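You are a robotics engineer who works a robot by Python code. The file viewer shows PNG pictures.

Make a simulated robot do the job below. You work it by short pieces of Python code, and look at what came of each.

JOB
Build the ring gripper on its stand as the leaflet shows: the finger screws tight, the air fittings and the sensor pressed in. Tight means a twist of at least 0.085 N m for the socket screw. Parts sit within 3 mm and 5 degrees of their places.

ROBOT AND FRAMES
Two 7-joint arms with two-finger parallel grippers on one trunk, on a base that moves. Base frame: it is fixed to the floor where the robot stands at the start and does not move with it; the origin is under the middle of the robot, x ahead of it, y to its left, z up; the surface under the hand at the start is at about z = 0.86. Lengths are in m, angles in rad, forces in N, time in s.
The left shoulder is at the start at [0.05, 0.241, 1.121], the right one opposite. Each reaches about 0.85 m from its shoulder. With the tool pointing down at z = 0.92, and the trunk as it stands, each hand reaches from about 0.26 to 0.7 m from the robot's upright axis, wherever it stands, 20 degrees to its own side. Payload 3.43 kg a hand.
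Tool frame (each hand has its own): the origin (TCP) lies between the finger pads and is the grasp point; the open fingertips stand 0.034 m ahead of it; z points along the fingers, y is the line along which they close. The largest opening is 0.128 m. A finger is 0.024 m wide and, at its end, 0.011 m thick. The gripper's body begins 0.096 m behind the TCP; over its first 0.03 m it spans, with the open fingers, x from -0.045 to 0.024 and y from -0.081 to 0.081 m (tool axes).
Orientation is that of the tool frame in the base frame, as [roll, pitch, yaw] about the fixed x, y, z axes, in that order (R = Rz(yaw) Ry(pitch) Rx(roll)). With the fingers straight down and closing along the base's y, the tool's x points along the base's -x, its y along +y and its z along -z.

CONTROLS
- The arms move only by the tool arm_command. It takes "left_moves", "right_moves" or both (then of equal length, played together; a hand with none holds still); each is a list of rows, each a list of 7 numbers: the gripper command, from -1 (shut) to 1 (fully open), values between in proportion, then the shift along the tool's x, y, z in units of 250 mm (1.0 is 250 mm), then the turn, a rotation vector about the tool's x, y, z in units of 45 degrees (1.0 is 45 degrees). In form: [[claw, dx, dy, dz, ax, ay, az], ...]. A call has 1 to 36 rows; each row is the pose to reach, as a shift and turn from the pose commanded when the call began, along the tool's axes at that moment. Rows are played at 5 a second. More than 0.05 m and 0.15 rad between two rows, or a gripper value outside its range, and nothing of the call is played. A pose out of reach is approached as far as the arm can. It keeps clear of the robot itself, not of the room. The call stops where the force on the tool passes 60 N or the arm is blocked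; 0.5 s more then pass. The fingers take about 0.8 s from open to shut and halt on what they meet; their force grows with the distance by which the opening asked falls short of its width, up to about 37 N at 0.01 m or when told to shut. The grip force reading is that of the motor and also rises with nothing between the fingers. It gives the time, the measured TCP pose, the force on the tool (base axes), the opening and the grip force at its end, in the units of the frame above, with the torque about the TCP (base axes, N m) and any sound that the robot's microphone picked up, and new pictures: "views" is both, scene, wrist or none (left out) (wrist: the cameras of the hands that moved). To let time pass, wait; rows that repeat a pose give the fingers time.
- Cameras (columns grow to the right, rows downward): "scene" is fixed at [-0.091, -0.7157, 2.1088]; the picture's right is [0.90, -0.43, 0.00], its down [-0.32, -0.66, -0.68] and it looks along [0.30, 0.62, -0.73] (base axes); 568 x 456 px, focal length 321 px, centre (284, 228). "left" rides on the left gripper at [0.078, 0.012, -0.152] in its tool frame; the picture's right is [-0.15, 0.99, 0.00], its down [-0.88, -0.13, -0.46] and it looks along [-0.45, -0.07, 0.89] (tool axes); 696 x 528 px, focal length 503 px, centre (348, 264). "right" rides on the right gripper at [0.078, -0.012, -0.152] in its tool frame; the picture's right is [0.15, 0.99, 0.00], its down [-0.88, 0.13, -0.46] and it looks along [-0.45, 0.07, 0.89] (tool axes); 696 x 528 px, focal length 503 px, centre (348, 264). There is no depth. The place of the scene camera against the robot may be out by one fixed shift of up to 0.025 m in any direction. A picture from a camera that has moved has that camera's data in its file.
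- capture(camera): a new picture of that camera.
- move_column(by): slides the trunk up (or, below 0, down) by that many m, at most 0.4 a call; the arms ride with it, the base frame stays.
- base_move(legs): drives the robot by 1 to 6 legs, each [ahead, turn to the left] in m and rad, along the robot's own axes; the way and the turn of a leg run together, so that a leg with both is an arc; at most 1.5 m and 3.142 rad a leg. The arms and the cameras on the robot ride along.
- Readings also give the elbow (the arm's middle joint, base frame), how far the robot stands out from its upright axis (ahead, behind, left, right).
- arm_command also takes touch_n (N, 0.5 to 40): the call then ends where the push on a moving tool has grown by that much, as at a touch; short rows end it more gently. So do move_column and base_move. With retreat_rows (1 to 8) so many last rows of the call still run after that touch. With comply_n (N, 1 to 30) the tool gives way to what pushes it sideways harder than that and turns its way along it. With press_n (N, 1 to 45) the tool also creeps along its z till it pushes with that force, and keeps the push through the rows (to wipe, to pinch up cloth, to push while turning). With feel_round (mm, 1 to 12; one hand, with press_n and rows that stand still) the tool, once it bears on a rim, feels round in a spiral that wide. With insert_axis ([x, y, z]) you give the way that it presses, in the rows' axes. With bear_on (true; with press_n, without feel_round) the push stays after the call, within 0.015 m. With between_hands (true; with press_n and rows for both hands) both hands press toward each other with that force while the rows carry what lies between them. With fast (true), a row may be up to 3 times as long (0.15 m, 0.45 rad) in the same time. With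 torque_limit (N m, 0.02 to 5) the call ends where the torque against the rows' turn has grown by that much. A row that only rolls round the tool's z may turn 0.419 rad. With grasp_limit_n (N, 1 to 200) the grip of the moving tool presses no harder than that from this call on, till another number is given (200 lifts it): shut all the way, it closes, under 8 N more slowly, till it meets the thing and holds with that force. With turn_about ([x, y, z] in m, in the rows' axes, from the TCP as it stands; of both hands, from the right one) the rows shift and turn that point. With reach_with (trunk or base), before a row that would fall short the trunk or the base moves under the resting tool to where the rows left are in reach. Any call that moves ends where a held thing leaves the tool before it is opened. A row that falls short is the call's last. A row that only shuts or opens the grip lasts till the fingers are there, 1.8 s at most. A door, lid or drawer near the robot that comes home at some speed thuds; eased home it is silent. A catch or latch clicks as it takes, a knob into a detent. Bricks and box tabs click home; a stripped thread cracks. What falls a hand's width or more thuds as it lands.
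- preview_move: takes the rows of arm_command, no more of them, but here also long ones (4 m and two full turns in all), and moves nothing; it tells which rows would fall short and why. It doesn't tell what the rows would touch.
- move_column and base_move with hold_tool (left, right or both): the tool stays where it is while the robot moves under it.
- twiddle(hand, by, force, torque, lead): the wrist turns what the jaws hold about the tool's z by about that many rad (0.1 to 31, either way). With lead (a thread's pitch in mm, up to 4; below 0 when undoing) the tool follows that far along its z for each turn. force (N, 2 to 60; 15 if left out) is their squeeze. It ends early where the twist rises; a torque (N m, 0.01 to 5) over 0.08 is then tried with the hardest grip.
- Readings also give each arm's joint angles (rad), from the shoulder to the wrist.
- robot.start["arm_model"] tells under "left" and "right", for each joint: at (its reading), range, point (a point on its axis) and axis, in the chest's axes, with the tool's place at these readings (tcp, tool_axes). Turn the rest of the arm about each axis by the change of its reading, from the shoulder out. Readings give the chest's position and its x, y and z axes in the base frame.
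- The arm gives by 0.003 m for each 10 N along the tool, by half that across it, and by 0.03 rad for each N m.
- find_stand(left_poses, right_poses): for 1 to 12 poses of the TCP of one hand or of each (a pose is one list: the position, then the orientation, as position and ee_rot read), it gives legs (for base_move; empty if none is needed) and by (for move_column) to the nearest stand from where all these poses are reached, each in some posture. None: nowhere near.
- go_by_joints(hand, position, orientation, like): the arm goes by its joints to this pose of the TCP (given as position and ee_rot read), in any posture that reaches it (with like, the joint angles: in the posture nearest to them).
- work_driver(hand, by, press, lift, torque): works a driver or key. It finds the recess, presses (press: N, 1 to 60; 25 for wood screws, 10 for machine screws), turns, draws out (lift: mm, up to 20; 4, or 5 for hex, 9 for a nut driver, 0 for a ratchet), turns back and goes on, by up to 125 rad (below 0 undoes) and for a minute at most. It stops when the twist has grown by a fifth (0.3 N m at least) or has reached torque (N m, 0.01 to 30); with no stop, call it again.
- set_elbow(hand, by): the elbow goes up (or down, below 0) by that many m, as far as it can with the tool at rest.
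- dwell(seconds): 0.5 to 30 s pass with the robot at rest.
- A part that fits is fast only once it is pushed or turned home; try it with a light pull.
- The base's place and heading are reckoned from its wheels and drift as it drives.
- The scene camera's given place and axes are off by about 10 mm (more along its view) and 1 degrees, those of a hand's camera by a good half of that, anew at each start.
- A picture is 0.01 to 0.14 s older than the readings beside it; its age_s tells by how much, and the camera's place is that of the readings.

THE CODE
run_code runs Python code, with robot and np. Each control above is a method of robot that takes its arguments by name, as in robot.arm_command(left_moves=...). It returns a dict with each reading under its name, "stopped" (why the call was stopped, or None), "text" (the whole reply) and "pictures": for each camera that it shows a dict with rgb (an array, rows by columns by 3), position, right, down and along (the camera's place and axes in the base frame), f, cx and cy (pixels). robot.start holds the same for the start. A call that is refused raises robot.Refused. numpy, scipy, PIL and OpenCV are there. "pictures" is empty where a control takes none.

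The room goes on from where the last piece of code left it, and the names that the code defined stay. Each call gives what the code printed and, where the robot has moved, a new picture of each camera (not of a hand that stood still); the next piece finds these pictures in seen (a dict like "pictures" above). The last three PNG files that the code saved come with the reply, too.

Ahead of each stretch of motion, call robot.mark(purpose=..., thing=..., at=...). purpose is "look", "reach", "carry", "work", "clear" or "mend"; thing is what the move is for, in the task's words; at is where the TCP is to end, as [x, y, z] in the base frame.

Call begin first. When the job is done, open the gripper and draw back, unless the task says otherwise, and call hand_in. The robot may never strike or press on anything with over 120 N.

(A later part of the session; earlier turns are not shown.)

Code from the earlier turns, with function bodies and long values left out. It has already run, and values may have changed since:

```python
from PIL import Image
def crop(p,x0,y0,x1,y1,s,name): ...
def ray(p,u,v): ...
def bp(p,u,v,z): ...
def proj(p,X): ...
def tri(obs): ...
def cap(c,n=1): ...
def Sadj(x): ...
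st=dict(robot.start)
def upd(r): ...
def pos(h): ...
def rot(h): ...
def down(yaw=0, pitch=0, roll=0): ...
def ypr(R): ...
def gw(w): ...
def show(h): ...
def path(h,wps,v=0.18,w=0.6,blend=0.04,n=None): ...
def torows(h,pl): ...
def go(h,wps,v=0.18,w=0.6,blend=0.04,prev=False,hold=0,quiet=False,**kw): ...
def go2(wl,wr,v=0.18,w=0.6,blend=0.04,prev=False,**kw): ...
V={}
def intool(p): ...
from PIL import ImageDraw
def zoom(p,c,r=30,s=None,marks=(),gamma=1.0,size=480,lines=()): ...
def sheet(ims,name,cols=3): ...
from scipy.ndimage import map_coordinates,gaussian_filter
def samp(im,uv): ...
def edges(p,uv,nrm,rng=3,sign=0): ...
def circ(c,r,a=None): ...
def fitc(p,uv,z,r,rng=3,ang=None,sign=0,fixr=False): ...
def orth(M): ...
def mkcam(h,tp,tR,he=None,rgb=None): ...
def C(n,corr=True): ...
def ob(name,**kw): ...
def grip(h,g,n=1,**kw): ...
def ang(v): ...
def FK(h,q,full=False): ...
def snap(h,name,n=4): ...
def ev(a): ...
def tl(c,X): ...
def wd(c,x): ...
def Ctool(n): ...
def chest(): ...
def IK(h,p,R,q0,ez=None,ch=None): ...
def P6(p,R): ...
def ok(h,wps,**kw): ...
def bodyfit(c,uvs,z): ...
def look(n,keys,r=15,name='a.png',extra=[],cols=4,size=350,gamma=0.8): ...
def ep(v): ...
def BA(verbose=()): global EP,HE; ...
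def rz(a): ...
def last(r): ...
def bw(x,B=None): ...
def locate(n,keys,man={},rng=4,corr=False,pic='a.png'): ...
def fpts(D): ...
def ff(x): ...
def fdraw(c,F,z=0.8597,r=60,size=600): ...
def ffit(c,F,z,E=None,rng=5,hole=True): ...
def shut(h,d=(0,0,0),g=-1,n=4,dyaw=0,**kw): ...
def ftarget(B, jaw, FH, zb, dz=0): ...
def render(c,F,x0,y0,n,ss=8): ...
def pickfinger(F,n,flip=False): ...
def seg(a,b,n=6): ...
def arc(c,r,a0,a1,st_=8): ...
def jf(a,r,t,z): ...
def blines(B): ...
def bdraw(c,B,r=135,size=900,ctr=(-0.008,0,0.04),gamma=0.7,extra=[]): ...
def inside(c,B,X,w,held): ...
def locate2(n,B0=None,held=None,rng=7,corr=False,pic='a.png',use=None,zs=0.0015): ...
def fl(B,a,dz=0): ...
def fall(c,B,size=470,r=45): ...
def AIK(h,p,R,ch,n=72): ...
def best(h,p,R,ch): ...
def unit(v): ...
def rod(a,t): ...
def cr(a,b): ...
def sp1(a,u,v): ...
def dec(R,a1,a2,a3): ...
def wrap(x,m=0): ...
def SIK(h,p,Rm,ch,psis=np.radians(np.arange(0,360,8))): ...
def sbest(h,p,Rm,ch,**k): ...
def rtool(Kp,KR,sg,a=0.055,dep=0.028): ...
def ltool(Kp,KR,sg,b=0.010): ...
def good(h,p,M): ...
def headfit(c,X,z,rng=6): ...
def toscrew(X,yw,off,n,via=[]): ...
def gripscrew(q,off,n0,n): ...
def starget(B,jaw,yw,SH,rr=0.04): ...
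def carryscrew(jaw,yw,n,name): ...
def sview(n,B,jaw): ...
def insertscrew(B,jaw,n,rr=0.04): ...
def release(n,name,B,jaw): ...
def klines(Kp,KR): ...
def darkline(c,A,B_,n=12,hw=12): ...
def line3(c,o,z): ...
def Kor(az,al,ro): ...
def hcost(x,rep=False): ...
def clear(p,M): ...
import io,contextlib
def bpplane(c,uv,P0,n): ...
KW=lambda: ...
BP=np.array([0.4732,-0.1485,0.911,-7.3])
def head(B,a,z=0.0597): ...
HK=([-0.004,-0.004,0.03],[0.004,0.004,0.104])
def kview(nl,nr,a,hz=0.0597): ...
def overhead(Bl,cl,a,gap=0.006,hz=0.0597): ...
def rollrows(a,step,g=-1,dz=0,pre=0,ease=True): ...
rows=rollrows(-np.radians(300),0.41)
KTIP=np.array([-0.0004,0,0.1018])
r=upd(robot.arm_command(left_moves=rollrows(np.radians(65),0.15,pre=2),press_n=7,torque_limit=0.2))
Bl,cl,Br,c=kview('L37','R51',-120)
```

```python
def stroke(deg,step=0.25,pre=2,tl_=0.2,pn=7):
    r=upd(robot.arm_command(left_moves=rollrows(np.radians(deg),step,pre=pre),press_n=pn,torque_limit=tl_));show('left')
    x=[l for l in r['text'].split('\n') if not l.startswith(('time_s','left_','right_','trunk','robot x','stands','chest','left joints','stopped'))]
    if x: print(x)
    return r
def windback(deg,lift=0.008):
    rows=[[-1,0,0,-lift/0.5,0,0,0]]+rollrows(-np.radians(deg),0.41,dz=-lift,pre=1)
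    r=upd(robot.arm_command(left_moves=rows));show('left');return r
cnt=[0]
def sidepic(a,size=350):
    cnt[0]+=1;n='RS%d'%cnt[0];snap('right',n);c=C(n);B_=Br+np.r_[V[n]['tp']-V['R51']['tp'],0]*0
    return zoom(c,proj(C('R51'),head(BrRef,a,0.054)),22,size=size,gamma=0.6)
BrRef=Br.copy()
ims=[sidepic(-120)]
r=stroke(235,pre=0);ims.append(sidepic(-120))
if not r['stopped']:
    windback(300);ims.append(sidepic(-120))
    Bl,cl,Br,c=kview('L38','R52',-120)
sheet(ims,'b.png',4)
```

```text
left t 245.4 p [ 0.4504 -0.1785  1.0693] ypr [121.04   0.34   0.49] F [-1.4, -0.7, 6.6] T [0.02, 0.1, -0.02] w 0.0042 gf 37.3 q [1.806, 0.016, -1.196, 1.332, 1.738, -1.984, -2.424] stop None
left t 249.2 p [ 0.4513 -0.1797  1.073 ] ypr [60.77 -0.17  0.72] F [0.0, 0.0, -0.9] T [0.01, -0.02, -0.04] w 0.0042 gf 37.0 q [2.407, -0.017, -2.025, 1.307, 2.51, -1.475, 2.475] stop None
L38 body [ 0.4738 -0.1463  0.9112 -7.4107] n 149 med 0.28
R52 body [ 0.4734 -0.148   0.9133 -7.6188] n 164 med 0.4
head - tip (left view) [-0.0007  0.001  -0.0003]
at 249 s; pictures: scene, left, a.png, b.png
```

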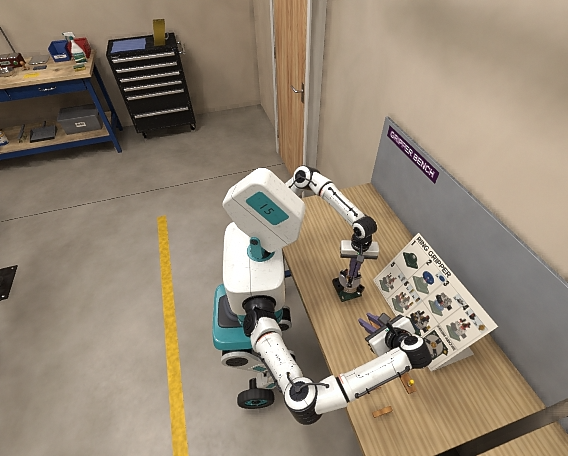

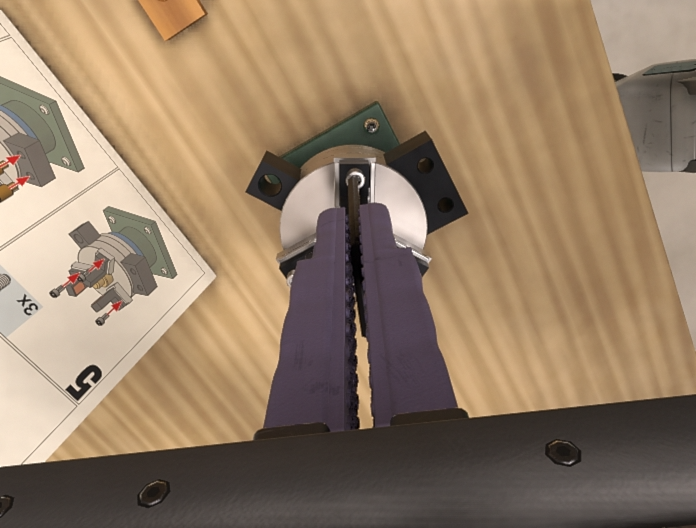

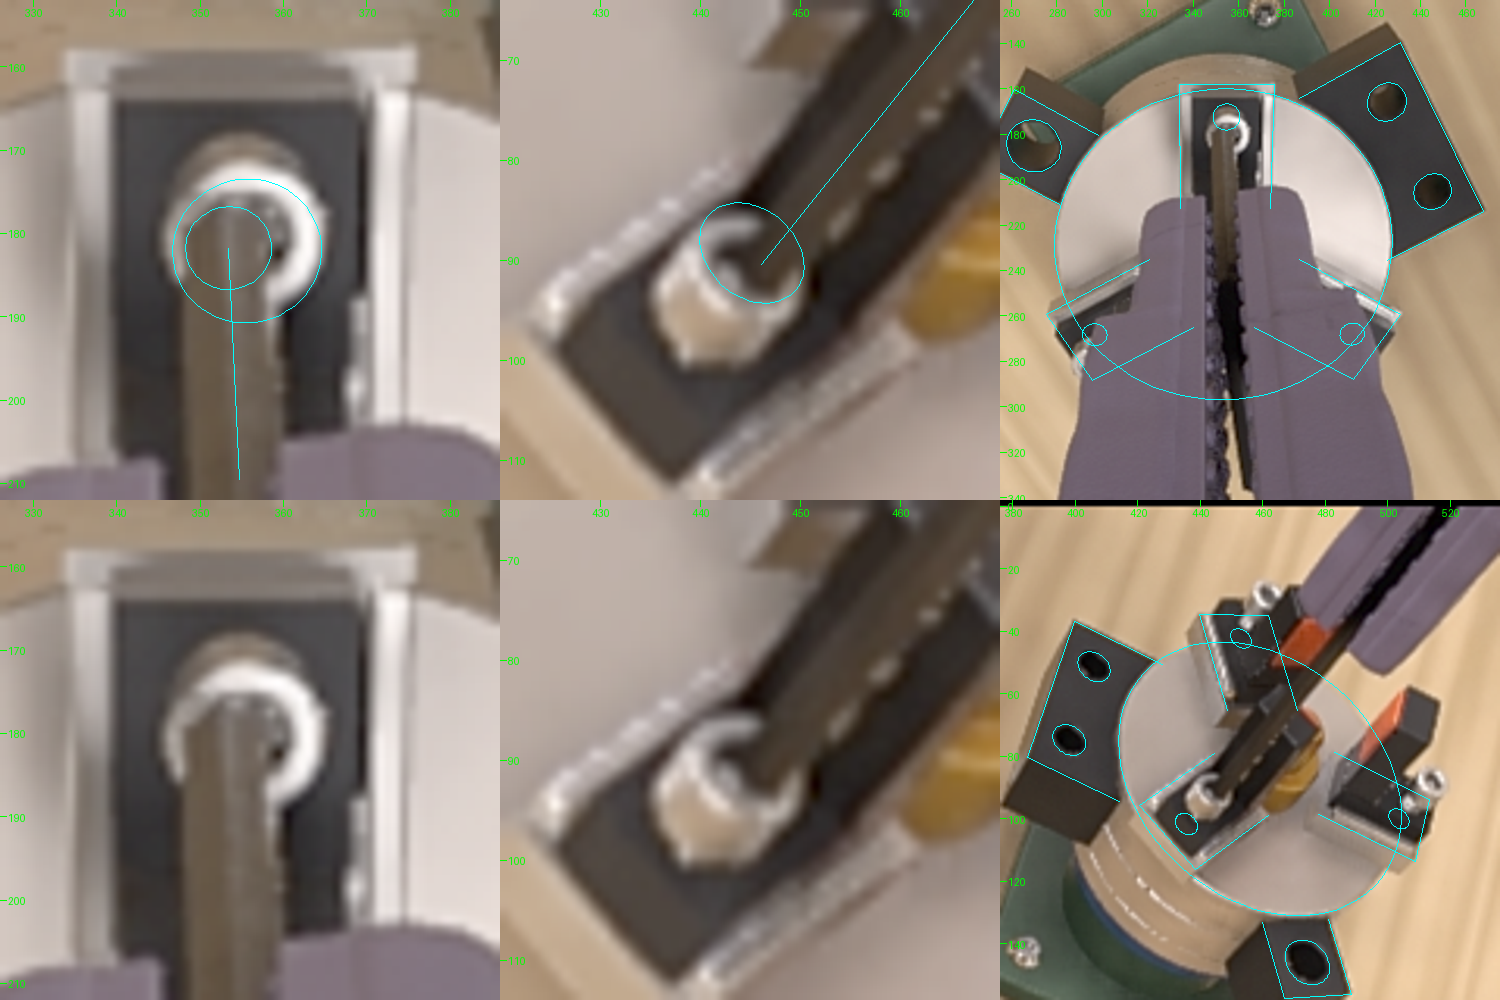

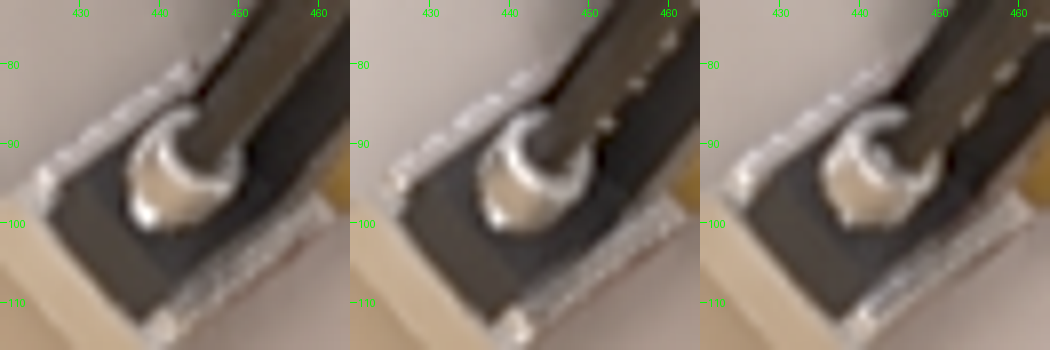

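```python
def stroke(deg,step=0.25,pre=3,tl_=0.2,pn=7,d=(0,0,0),slow=3):
    a=np.radians(deg);inc=[0.1]*slow;n=int(np.ceil((a-sum(inc)-0.1)/step));inc+=[(a-sum(inc)-0.1)/n]*n+[0.1]
    dt=list(rot('left').inv().apply([d[0],d[1],0])/0.25)
    rows=[[-1]+dt+[0,0,x/(np.pi/4)] for x in [0]*pre+list(np.cumsum(inc))];assert len(rows)<=36,len(rows)
    y0=ypr(rot('left'))[0]
    r=upd(robot.arm_command(left_moves=rows,press_n=pn,torque_limit=tl_));show('left');r['deg']=(y0-ypr(rot('left'))[0]+5)%360-5;print('turned deg',round(r['deg']))
    x=[l for l in r['text'].split('\n') if not l.startswith(('time_s','left_','right_','trunk','robot x','stands','chest','left joints','stopped'))]
    if x: print(x)
    return r
def offs(a):
    cnt[0]+=1;n='LS%d'%cnt[0];snap('left',n);Bl,cl=locate2(n,BP,held=HK,pic=None);d=head(Bl,a)-wd(cl,KTIP);print('head-tip',d);assert np.linalg.norm(d[:2])<0.004;return d
ims=[]
for i in range(2):
    r=stroke(300,d=offs(-120));offs(-120);ims.append(sidepic(-120))
    if r['stopped']: break
    windback(300,0.010);ims.append(sidepic(-120))
sheet(ims,'b.png',4)
```

```text
LS4 body [ 0.4738 -0.1463  0.9112 -7.4034] n 149 med 0.29
head-tip [-0.0007  0.001  -0.0003]
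left t 255.0 p [ 0.45   -0.1787  1.0682] ypr [121.04   0.23   0.84] F [-0.6, -0.8, 8.8] T [-0.03, 0.08, 0.04] w 0.0042 gf 37.4 q [1.81, 0.023, -1.204, 1.337, 1.749, -1.974, -2.426] stop None
turned deg 300
LS5 body [ 0.4717 -0.1469  0.9114 -6.4848] n 103 med 0.26
head-tip [-0.0004 -0.0002  0.0047]
left t 258.9 p [ 0.4513 -0.1779  1.0753] ypr [61.   -0.34  0.49] F [-0.9, -0.1, -0.5] T [0.03, 0.01, 0.0] w 0.0042 gf 36.7 q [2.412, -0.012, -2.026, 1.316, 2.51, -1.47, 2.48] stop None
LS8 body [ 0.4736 -0.1461  0.912  -7.3159] n 148 med 0.29
head-tip [-0.0011 -0.0002 -0.0018]
left t 264.7 p [ 0.449  -0.1789  1.0674] ypr [120.87   0.23   0.21] F [-0.8, 1.2, 6.6] T [0.0, 0.01, 0.03] w 0.0042 gf 37.3 q [1.812, 0.017, -1.21, 1.34, 1.745, -1.972, -2.424] stop None
turned deg 300
LS9 body [ 0.4718 -0.1465  0.9121 -6.4373] n 102 med 0.24
head-tip [-0.0002 -0.0003  0.0062]
left t 268.4 p [ 0.4492 -0.1787  1.0742] ypr [60.88 -0.    0.72] F [0.8, 0.4, -1.0] T [-0.01, 0.02, -0.02] w 0.0042 gf 36.9 q [2.403, -0.01, -2.016, 1.319, 2.501, -1.471, 2.489] stop None
at 268 s; pictures: scene, b.png
```

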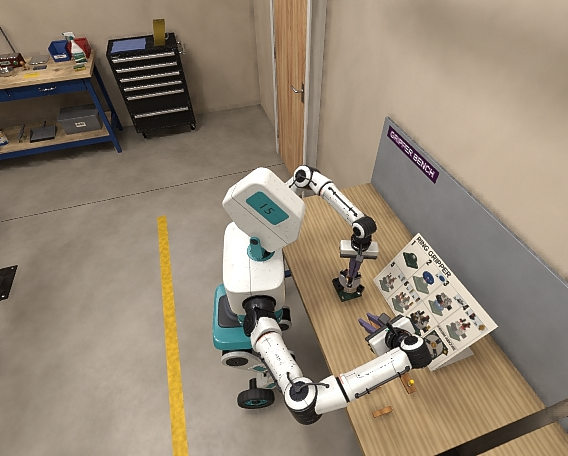

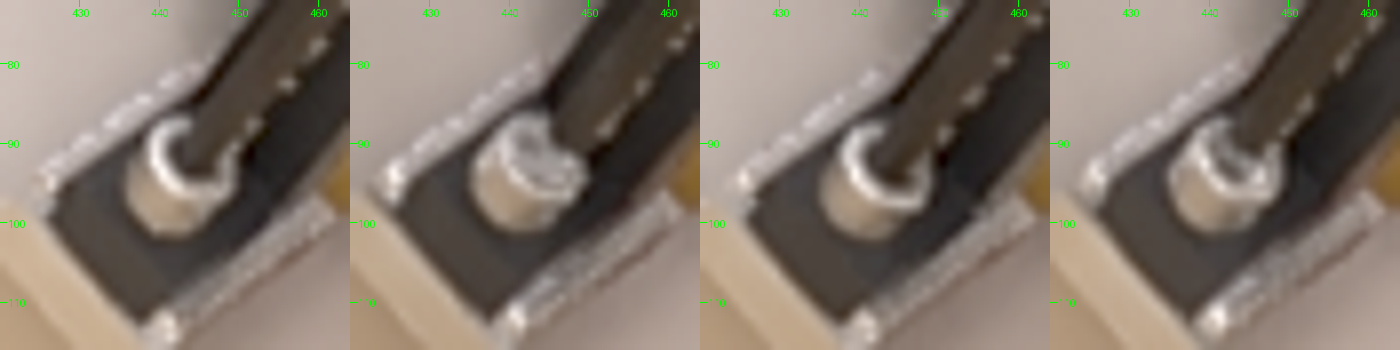

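```python
ims=[]
for i in range(2):
    if i: windback(300,0.010)
    r=stroke(300,step=0.17,d=offs(-120));offs(-120);ims.append(sidepic(-120))
    if r['stopped']: break
sheet(ims,'b.png',4)
Bl,cl,Br,c=kview('L39','R53',-120,0.0557)
```

```text
LS12 body [ 0.4734 -0.1459  0.9124 -7.3752] n 148 med 0.37
head-tip [ 0.0008  0.0001 -0.0003]
left t 273.6 p [ 0.4498 -0.1785  1.0664] ypr [-103.34    0.23   -0.72] F [-1.2, 0.9, -0.2] T [0.01, 0.12, 0.0] w 0.0042 gf 36.7 q [1.991, 0.066, -1.463, 1.339, 1.97, -1.785, -0.113] stop stopped in row 22 (left hand): the torque grew by the amount asked; the commanded pose is now the measured one
turned deg 164
LS13 body [ 0.4723 -0.1482  0.9104 -8.377 ] n 183 med 0.4
head-tip [-0.0009 -0.0005  0.0054]
L39 body [ 0.4723 -0.1482  0.9104 -8.3789] n 183 med 0.41
R53 body [ 0.4737 -0.1463  0.9138 -9.3885] n 164 med 0.38
head - tip (left view) [-0.0009 -0.0005  0.0015]
at 274 s; pictures: scene, left, b.png, a.png
```

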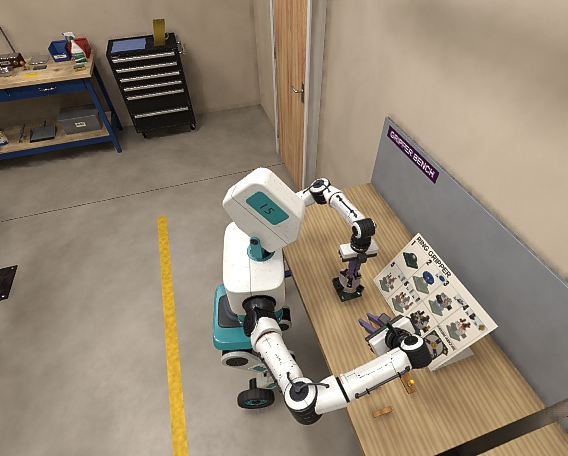

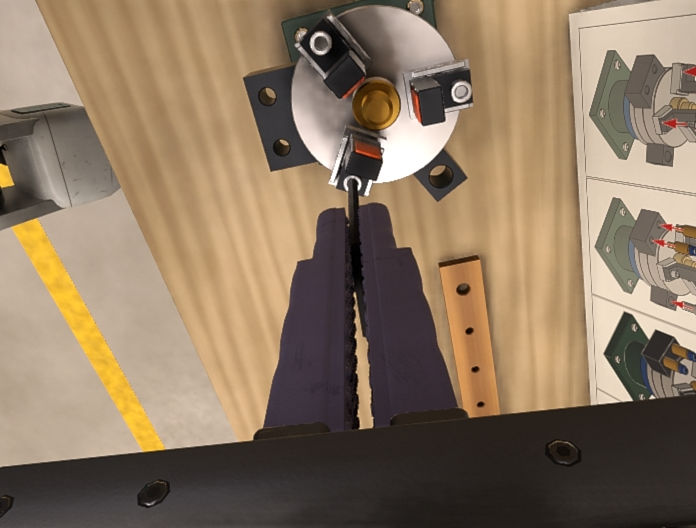

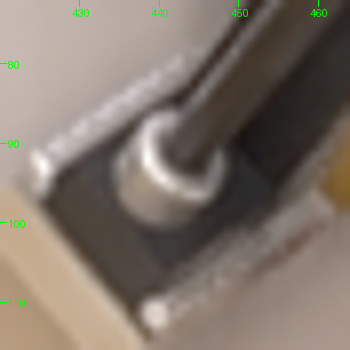

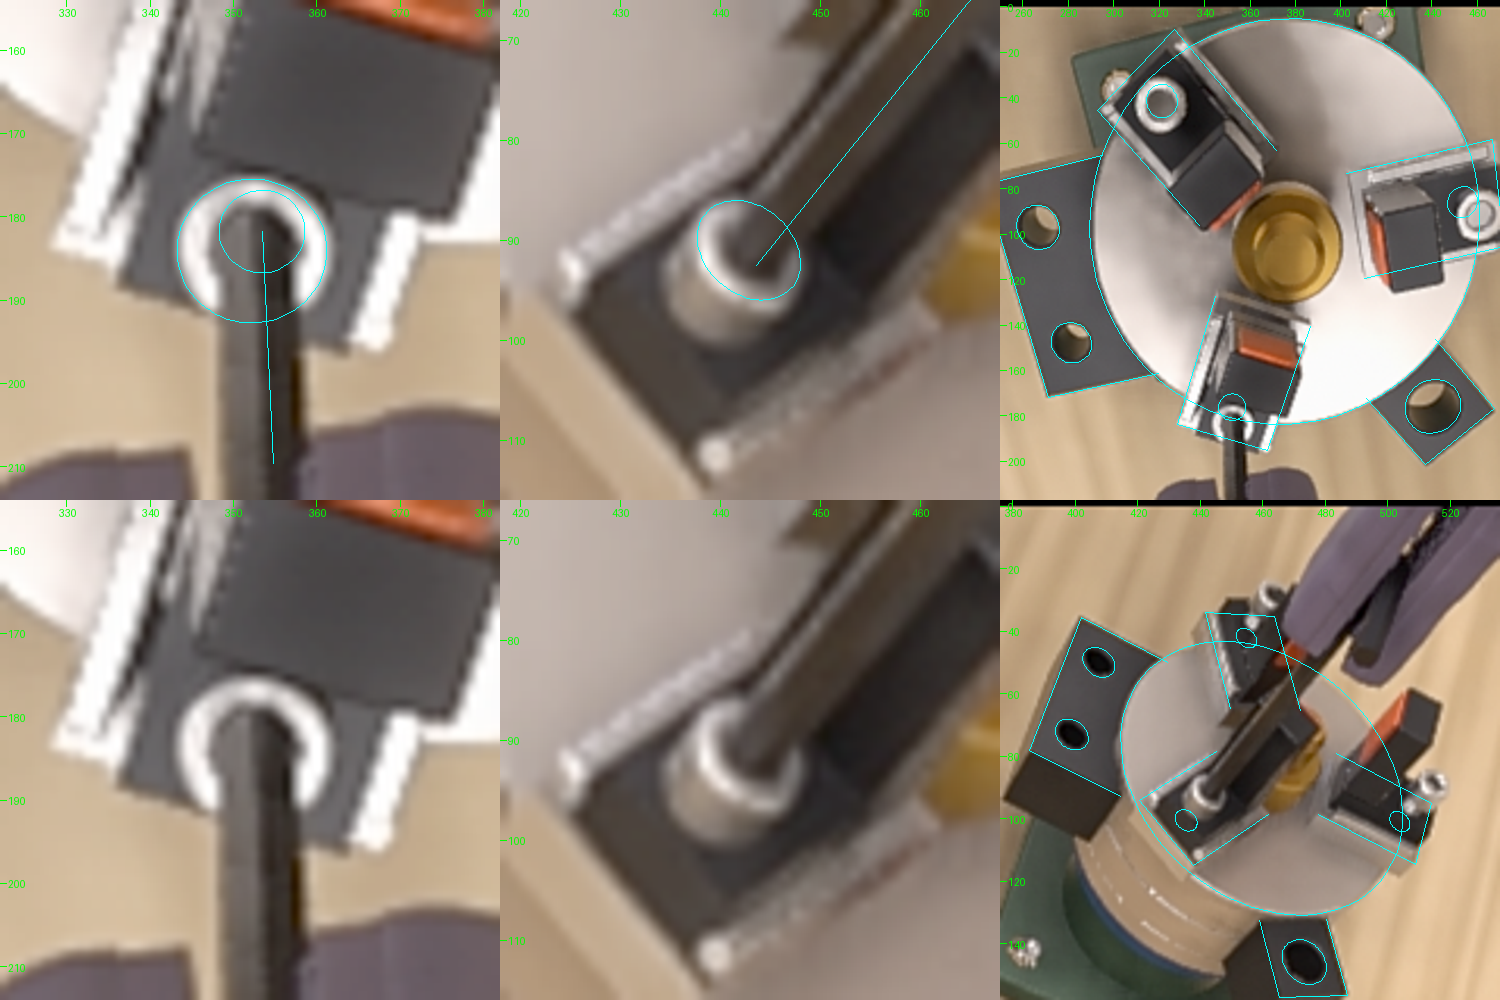

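```python
def snug(tl_=0.2,step=0.03,n=24):
    y0=ypr(rot('left'))[0];q0=st['left_joint angles'][6]
    r=upd(robot.arm_command(left_moves=[[-1,0,0,0,0,0,i*step/(np.pi/4)] for i in range(0,n+1)],press_n=7,torque_limit=tl_));show('left')
    print('turned',(y0-ypr(rot('left'))[0]+5)%360-5);return r
r=snug()
Bl,cl,Br,c=kview('L40','R54',-120,0.0557)
```

```text
left t 275.0 p [ 0.4496 -0.1786  1.0664] ypr [-105.97    0.46   -0.78] F [-1.2, 0.3, 0.2] T [0.05, 0.11, 0.11] w 0.0042 gf 36.5 q [1.984, 0.066, -1.452, 1.34, 1.963, -1.791, -0.157] stop stopped in row 5 (left hand): the torque grew by the amount asked; the commanded pose is now the measured one
turned 2.635605857601803
L40 body [ 0.4722 -0.1485  0.9103 -8.34  ] n 182 med 0.42
R54 body [ 0.4735 -0.1467  0.914  -9.3849] n 164 med 0.38
head - tip (left view) [-0.0006 -0.0005  0.0014]
at 275 s; pictures: scene, a.png
```

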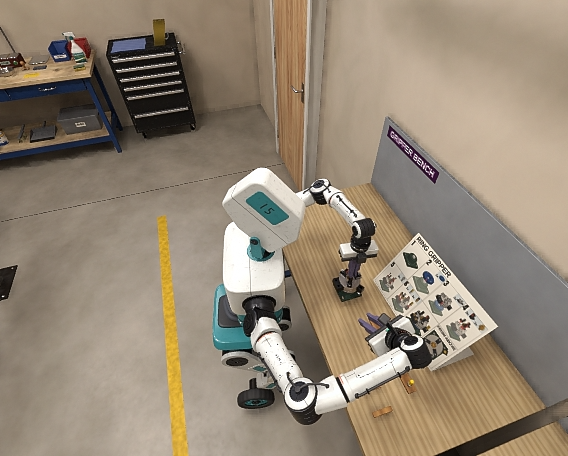

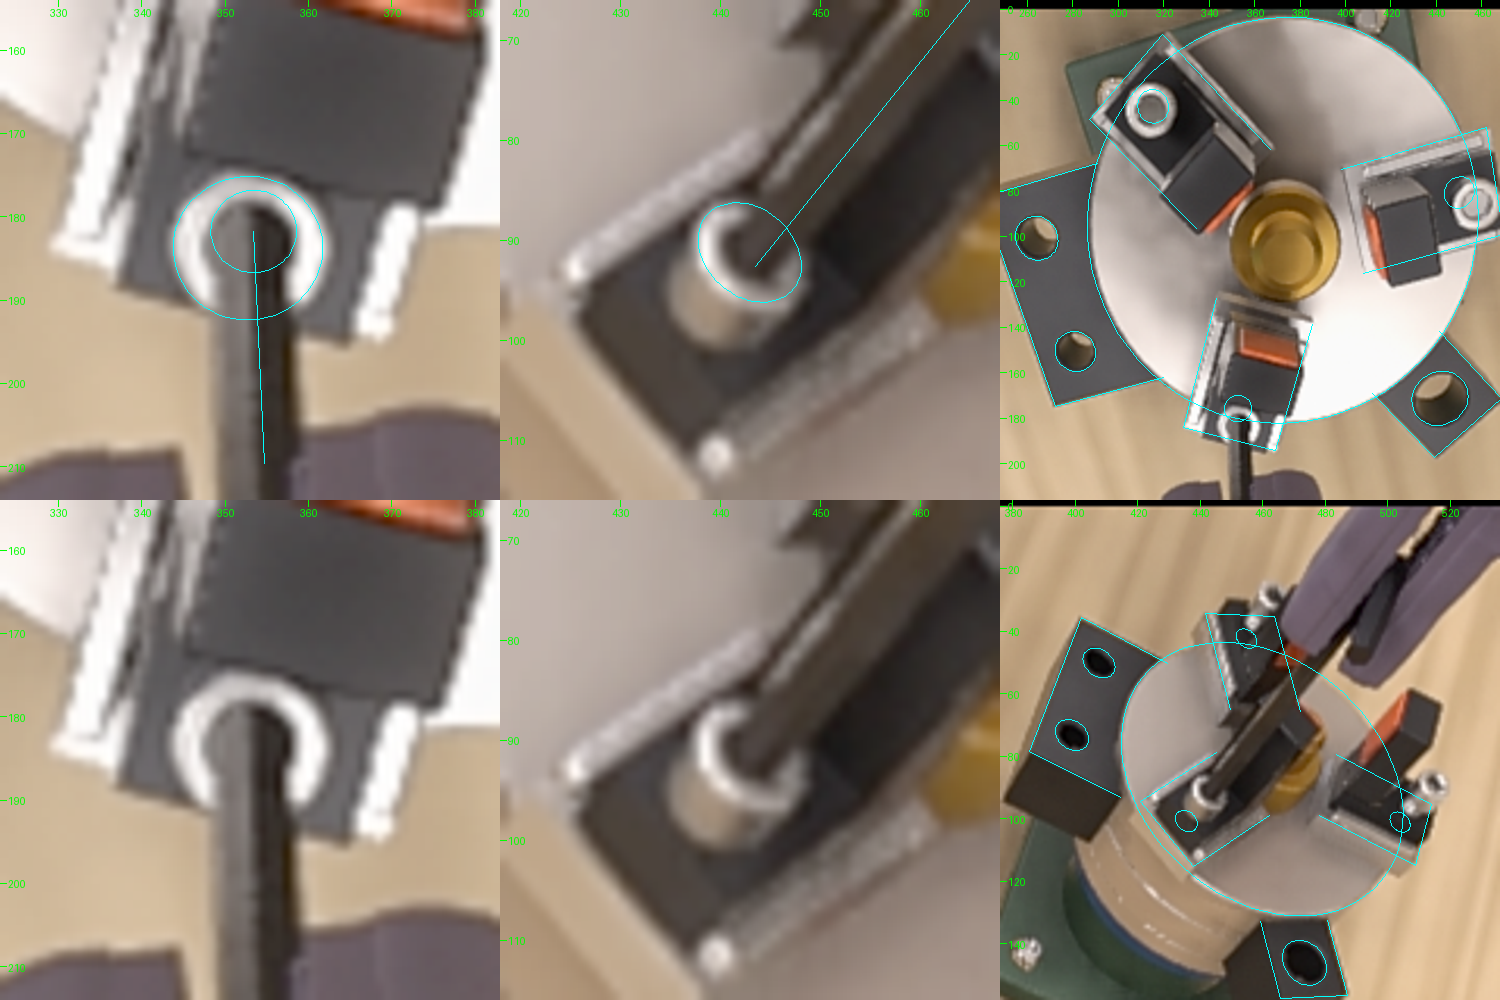

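```python
def ortho(c,X,r=0.006,n=360,gamma=0.9):
    g=np.linspace(-r,r,n);P_=X+np.stack([*np.meshgrid(g,-g),np.zeros((n,n))],-1);uv=proj(c,P_)
    im=np.stack([map_coordinates(c['rgb'][...,k].astype(float),[uv[...,1]-.5,uv[...,0]-.5],order=3) for k in range(3)],-1)
    I=Image.fromarray(np.clip(im*255/np.percentile(im,99),0,255).astype(np.uint8));d=ImageDraw.Draw(I)
    for a in range(0,360,15): e=ev(a);d.line([(n/2+e[0]*n*.42,n/2-e[1]*n*.42),(n/2+e[0]*n*(.5 if a%60==0 else .45),n/2-e[1]*n*(.5 if a%60==0 else .45))],fill=(0,255,0))
    return I
ims=[]
for a,ns in((0,('R35','L34','L39','L40')),(120,('R30','R34','L39','L40'))):
    for n in ns:
        with contextlib.redirect_stdout(io.StringIO()): B_,c_=locate2(n,BP,pic=None)
        q=fitc(c_,proj(c_,head(B_,a)),head(B_,a)[2],0.0047,3,sign=-1,fixr=True);ims.append(ortho(c_,q['c']))
sheet(ims,'a.png',4)
```

```text
at 275 s; pictures: a.png
```

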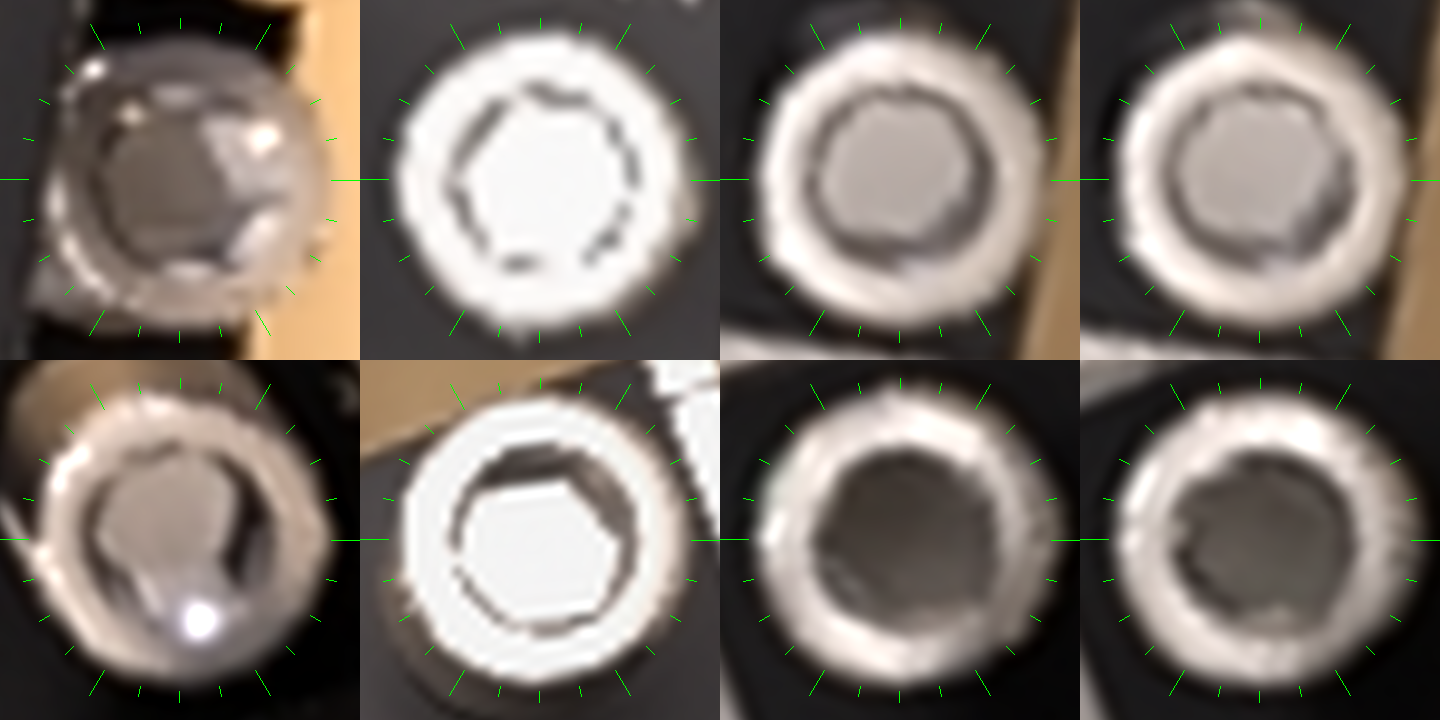

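```python
def tonext(a,yw,name):
    p0=pos('left');y0=ypr(rot('left'))[0];dy=(yw-y0)%360
    tg=head(BP+[0.0005,0.002,0,0],a)+[0,0,0.1018+0.005]-down(yw).apply(KTIP*[1,1,0])
    wp=[(p0+[0,0,0.002],rz(2)*rot('left')),(np.r_[p0[:2],1.085],None),(np.r_[p0[:2],1.106],down(y0+dy*0.15))]
    wp+=[(np.r_[(p0+(tg-p0)*f)[:2],1.106],down(y0+dy*(0.15+0.7*f))) for f in(0.5,1)]+[(tg,down(yw))]
    pl=path('left',wp,0.05,0.7,0.006);tips=np.array([p+R.apply(KTIP) for p,R,g in pl]);print(len(pl),tips[::2].round(3))
    assert ok('left',wp,v=0.05,w=0.7,blend=0.006)
    robot.mark(purpose='carry',thing='hex key to the '+name,at=list(tg))
    r=go('left',wp,v=0.05,w=0.7,blend=0.006);last(r)
BP=np.array([0.4728,-0.148,0.911,-8.9])
tonext(0,56,'second finger screw')
Bl,cl,Br,c=kview('L41','R55',0)
print(robot.preview_move(left_moves=rollrows(np.radians(300),0.25,dz=0.01))['text'])
```

```text
24 [[ 0.448 -0.179  0.967]
 [ 0.448 -0.179  0.983]
 [ 0.449 -0.179  0.999]
 [ 0.455 -0.177  1.004]
 [ 0.464 -0.173  1.004]
 [ 0.473 -0.169  1.004]
 [ 0.482 -0.165  1.004]
 [ 0.491 -0.162  1.004]
 [ 0.5   -0.158  1.004]
 [ 0.509 -0.154  1.004]
 [ 0.513 -0.152  0.994]
 [ 0.513 -0.152  0.978]]
24 every row is in reach
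left t 280.2 p [ 0.5127 -0.1518  1.0775] ypr [56.24 -0.   -0.09] F [0.5, -0.2, 0.1] T [0.0, 0.04, 0.01] w 0.0042 gf 36.7 q [2.22, 0.113, -1.852, 1.23, 2.238, -1.623, 2.368] stop None
left joints allow a turn about the tool's z of: [5.411, -0.873]
L41 body [ 0.4738 -0.145   0.91   -8.7419] n 176 med 0.41
R55 body [ 0.4736 -0.1467  0.914  -9.2793] n 164 med 0.39
head - tip (left view) [ 0.0003  0.0005 -0.006 ]
every row is in reach
at 280 s; pictures: scene, left, a.png
```

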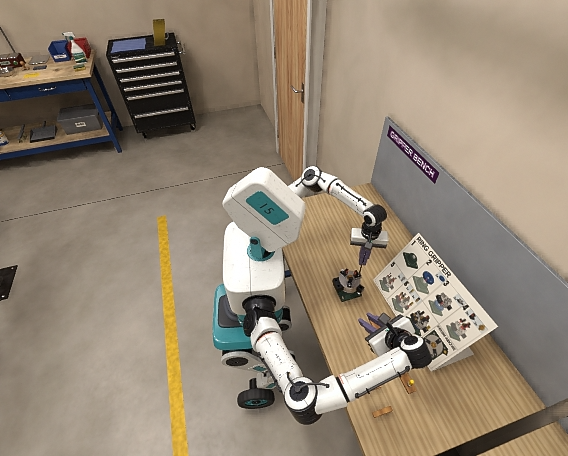

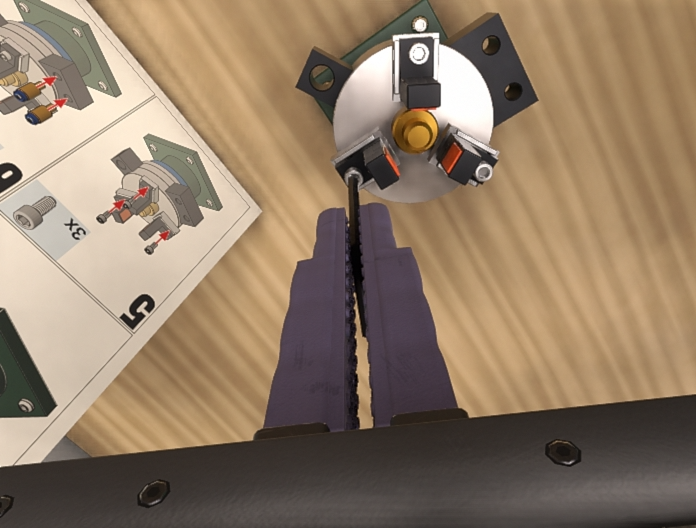

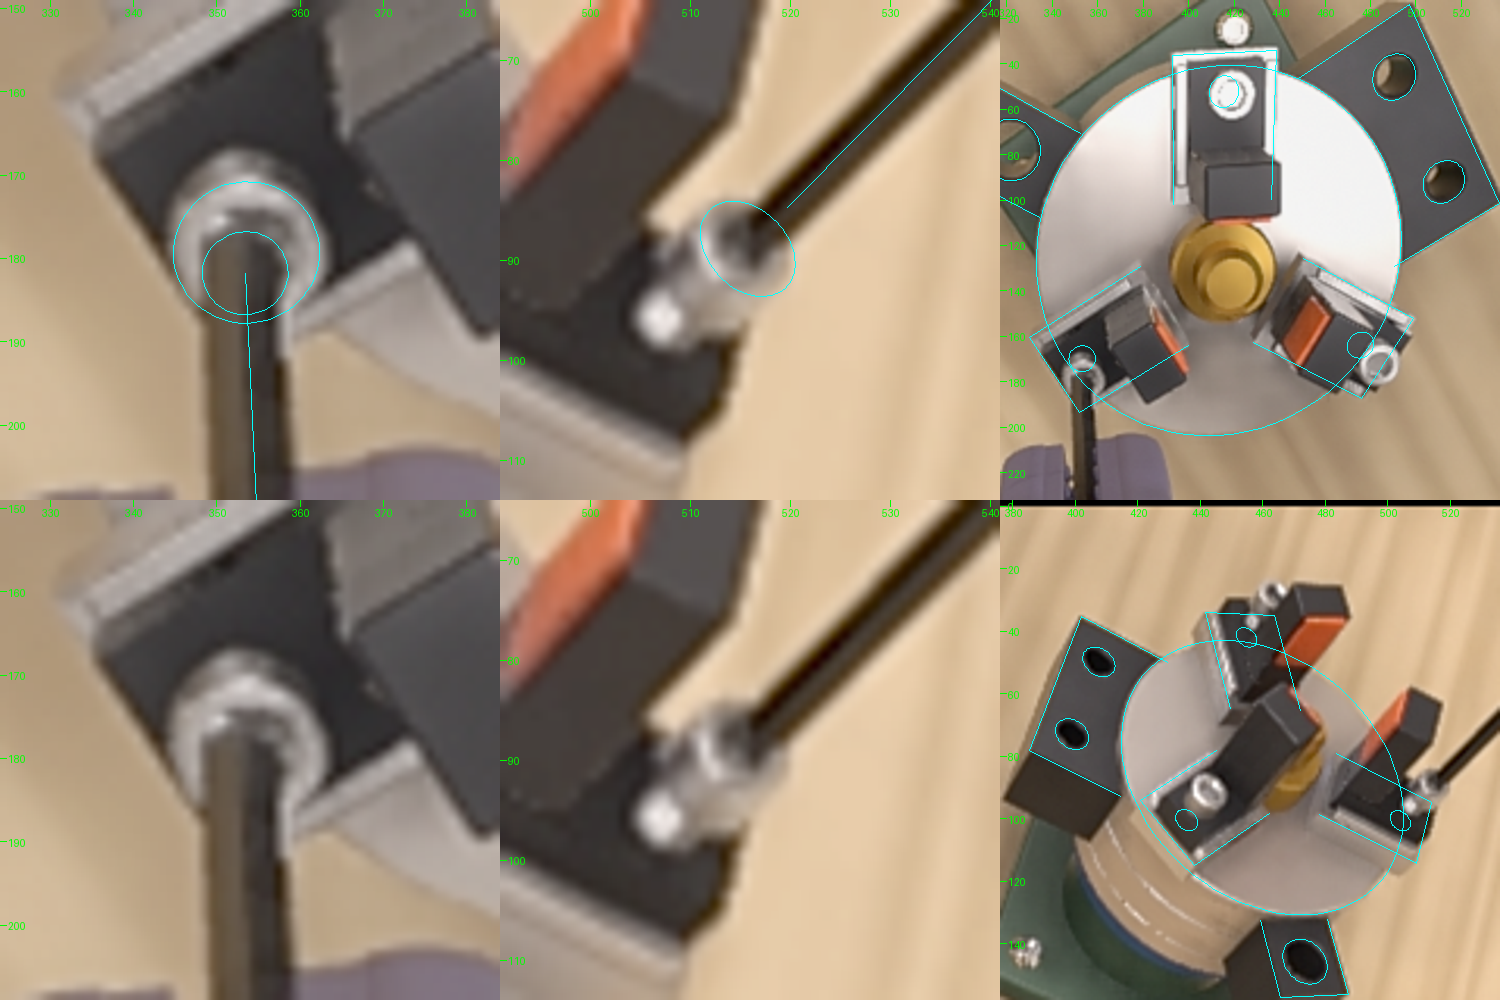

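```python
def firststroke(a,name):
    robot.mark(purpose='work',thing=name,at=list(head(Bl,a)+[0,0,0.095]))
    d=offs(a);dt=list(rot('left').inv().apply([d[0]*0.7,d[1]*0.7,0])/0.25)
    r=upd(robot.arm_command(left_moves=[[-1]+dt+[0,0,0]]*5,press_n=6));show('left');last(r)
    d=offs(a);ims=[sidepic(a)]
    if pos('left')[2]<1.0715 or d[2]>0.0015:
        r=stroke(300,pre=0);offs(a);ims.append(sidepic(a))
    sheet(ims,'b.png',4);return r
BrRef=Br.copy()
r=firststroke(0,'second finger screw')
Bl,cl,Br,c=kview('L42','R56',0)
```

```text
LS15 body [ 0.4738 -0.145   0.9101 -8.7402] n 176 med 0.42
head-tip [ 0.0003  0.0005 -0.0059]
left t 281.4 p [ 0.5133 -0.152   1.0712] ypr [56.07 -0.11 -0.21] F [-0.5, -0.6, 4.0] T [-0.1, 0.02, -0.02] w 0.0042 gf 36.8 q [2.211, 0.124, -1.854, 1.255, 2.229, -1.604, 2.377] stop None
left_mean force: [-0.14, -1.14, 1.49]
right_mean force: [0.1, -0.15, -0.12]
left joints allow a turn about the tool's z of: [5.411, -0.873]
LS16 body [ 0.4749 -0.1455  0.9105 -8.8547] n 173 med 0.41
head-tip [0.0008 0.0003 0.0008]
left t 286.7 p [ 0.5122 -0.1524  1.07  ] ypr [116.12  -0.34  -0.21] F [0.0, 0.4, 7.3] T [-0.02, 0.02, -0.01] w 0.0042 gf 37.4 q [1.796, 0.106, -1.21, 1.262, 1.674, -1.997, -2.691] stop None
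turned deg 300
LS18 body [ 0.473  -0.1458  0.9127 -8.7577] n 154 med 0.35
head-tip [-0.0001  0.0005  0.0042]
L42 body [ 0.473  -0.1458  0.9128 -8.7603] n 154 med 0.34
R56 body [ 0.4737 -0.1474  0.9143 -9.4168] n 164 med 0.35
head - tip (left view) [-0.0001  0.0005  0.0043]
at 287 s; pictures: scene, left, b.png, a.png
```

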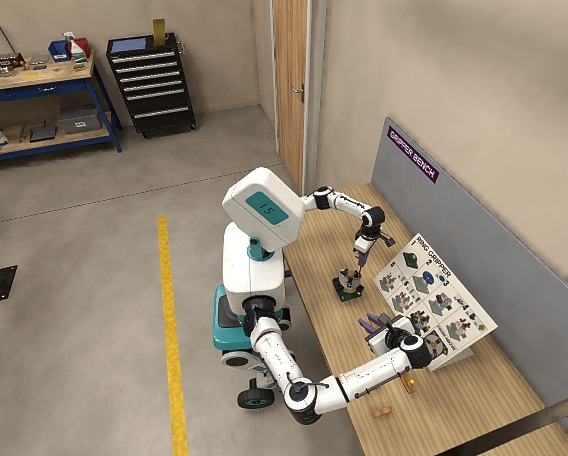

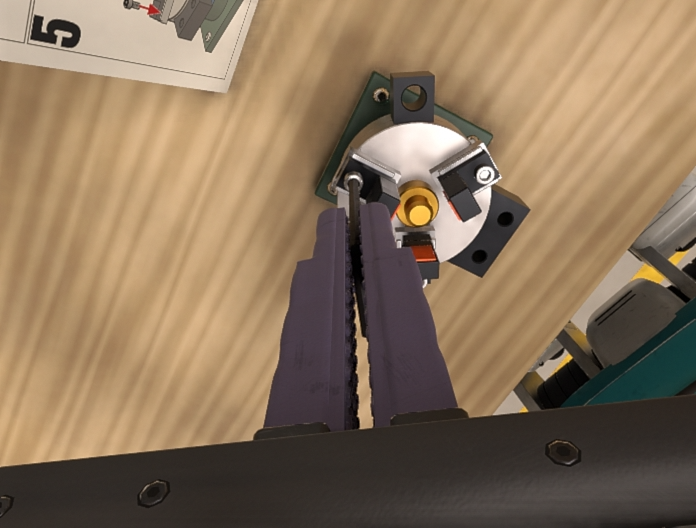

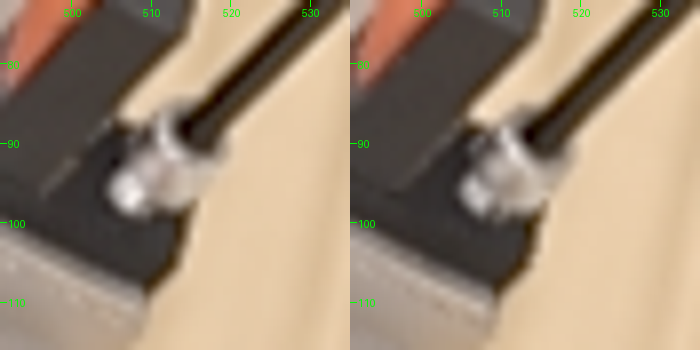

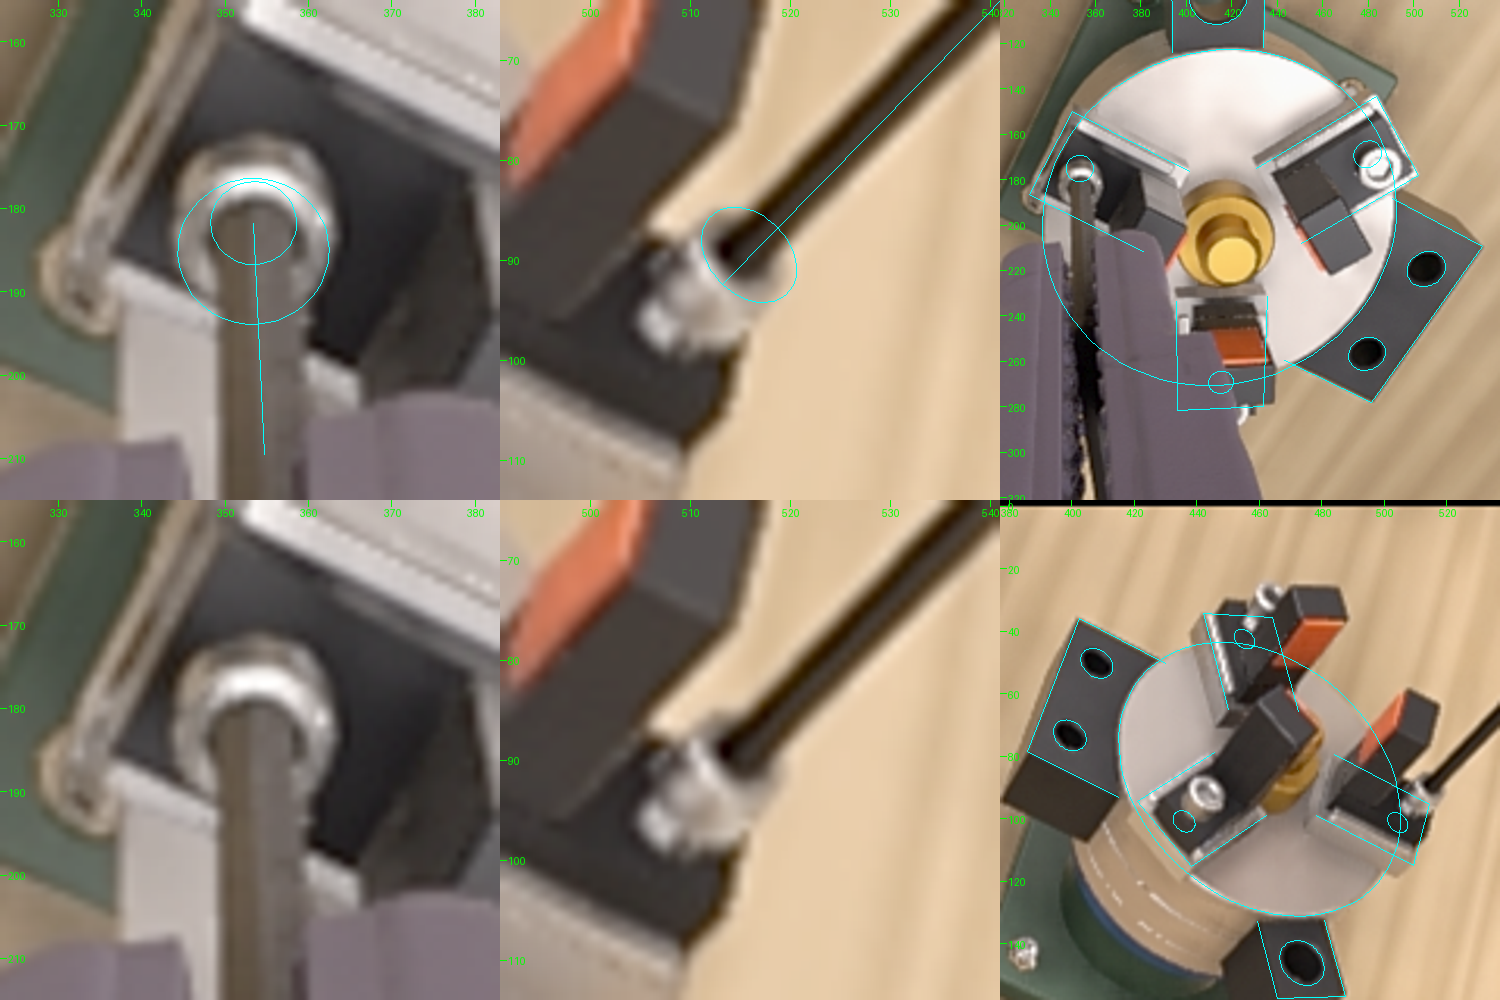

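```python
def drive(a):
    ims=[]
    for i in range(4):
        windback(300,0.010)
        r=stroke(300,step=0.25 if i<2 else 0.17,d=offs(a)*0.8);offs(a);ims.append(sidepic(a))
        if r['stopped']: break
    sheet(ims,'b.png',4);return r
r=drive(0)
Bl,cl,Br,c=kview('L43','R57',0,0.0557)
```

```text
left t 290.5 p [ 0.5141 -0.1516  1.0782] ypr [55.95  0.17 -0.03] F [0.3, 0.7, -0.4] T [0.01, -0.02, 0.0] w 0.0042 gf 37.1 q [2.321, 0.075, -2.018, 1.23, 2.391, -1.545, 2.29] stop None
LS20 body [ 0.4751 -0.1453  0.9104 -8.8196] n 177 med 0.43
head-tip [ 0.0001 -0.0004 -0.0063]
left t 296.3 p [ 0.513  -0.1513  1.0697] ypr [116.12  -0.46   0.09] F [-0.7, 0.5, 5.6] T [-0.06, 0.04, -0.02] w 0.0042 gf 37.2 q [1.822, 0.117, -1.251, 1.258, 1.716, -1.967, -2.7] stop None
turned deg 300
LS21 body [ 0.4734 -0.1452  0.9129 -8.4062] n 154 med 0.37
head-tip [-0.0001  0.0007  0.0047]
left t 300.1 p [ 0.5123 -0.1525  1.0764] ypr [56.01  0.34 -0.38] F [-0.5, 0.2, -0.2] T [0.0, 0.02, -0.02] w 0.0042 gf 36.9 q [2.334, 0.068, -2.039, 1.239, 2.405, -1.527, 2.286] stop None
LS23 body [ 0.4751 -0.1453  0.9098 -8.6786] n 175 med 0.47
head-tip [ 0.0012  0.0007 -0.0051]
left t 305.9 p [ 0.5131 -0.1519  1.0698] ypr [116.23  -0.23   0.26] F [-1.2, -0.9, 5.8] T [-0.01, 0.14, 0.01] w 0.0042 gf 36.8 q [1.824, 0.12, -1.258, 1.257, 1.721, -1.96, -2.702] stop None
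turned deg 300
LS24 body [ 0.4727 -0.1455  0.914  -8.575 ] n 154 med 0.39
head-tip [-0.0005  0.0007  0.0057]
left t 309.6 p [ 0.5139 -0.1517  1.0751] ypr [56.13 -0.11 -0.32] F [0.0, 0.2, 0.0] T [-0.02, 0.0, 0.0] w 0.0042 gf 36.7 q [2.351, 0.066, -2.07, 1.243, 2.436, -1.508, 2.269] stop None
LS26 body [ 0.4747 -0.1456  0.9096 -8.4475] n 176 med 0.47
head-tip [-0.0002  0.0004 -0.004 ]
left t 317.2 p [ 0.5122 -0.1521  1.0681] ypr [115.66   0.06  -0.03] F [-0.9, 0.3, 6.4] T [0.03, 0.13, 0.02] w 0.0042 gf 36.8 q [1.831, 0.115, -1.272, 1.25, 1.728, -1.958, -2.712] stop None
turned deg 300
LS27 body [ 0.4721 -0.1449  0.9127 -8.5999] n 154 med 0.48
head-tip [-0.0004  0.0007  0.0061]
left t 321.0 p [ 0.5135 -0.151   1.0737] ypr [56.18  0.34 -0.32] F [1.1, -0.1, 0.7] T [0.02, 0.01, 0.03] w 0.0042 gf 37.0 q [2.344, 0.063, -2.061, 1.244, 2.423, -1.511, 2.279] stop None
LS29 body [ 0.4747 -0.1442  0.9094 -8.568 ] n 176 med 0.47
head-tip [-0.0003  0.0003 -0.0028]
left t 328.4 p [ 0.5138 -0.1531  1.0667] ypr [143.33  -0.17   0.03] F [-0.6, -0.4, -1.0] T [-0.07, -0.03, 0.0] w 0.0042 gf 37.4 q [1.848, 0.124, -1.302, 1.26, 1.754, -1.932, -2.229] stop stopped in row 34 (left hand): the torque grew by the amount asked; the commanded pose is now the measured one
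turned deg 273
LS30 body [  0.4736  -0.1451   0.9128 -10.4427] n 115 med 0.32
head-tip [-0.0007  0.0008  0.0076]
L43 body [  0.4736  -0.1451   0.9127 -10.4546] n 115 med 0.32
R57 body [  0.4734  -0.1474   0.915  -11.2976] n 165 med 0.38
head - tip (left view) [-0.0007  0.0007  0.0035]
at 328 s; pictures: scene, left, b.png, a.png
```

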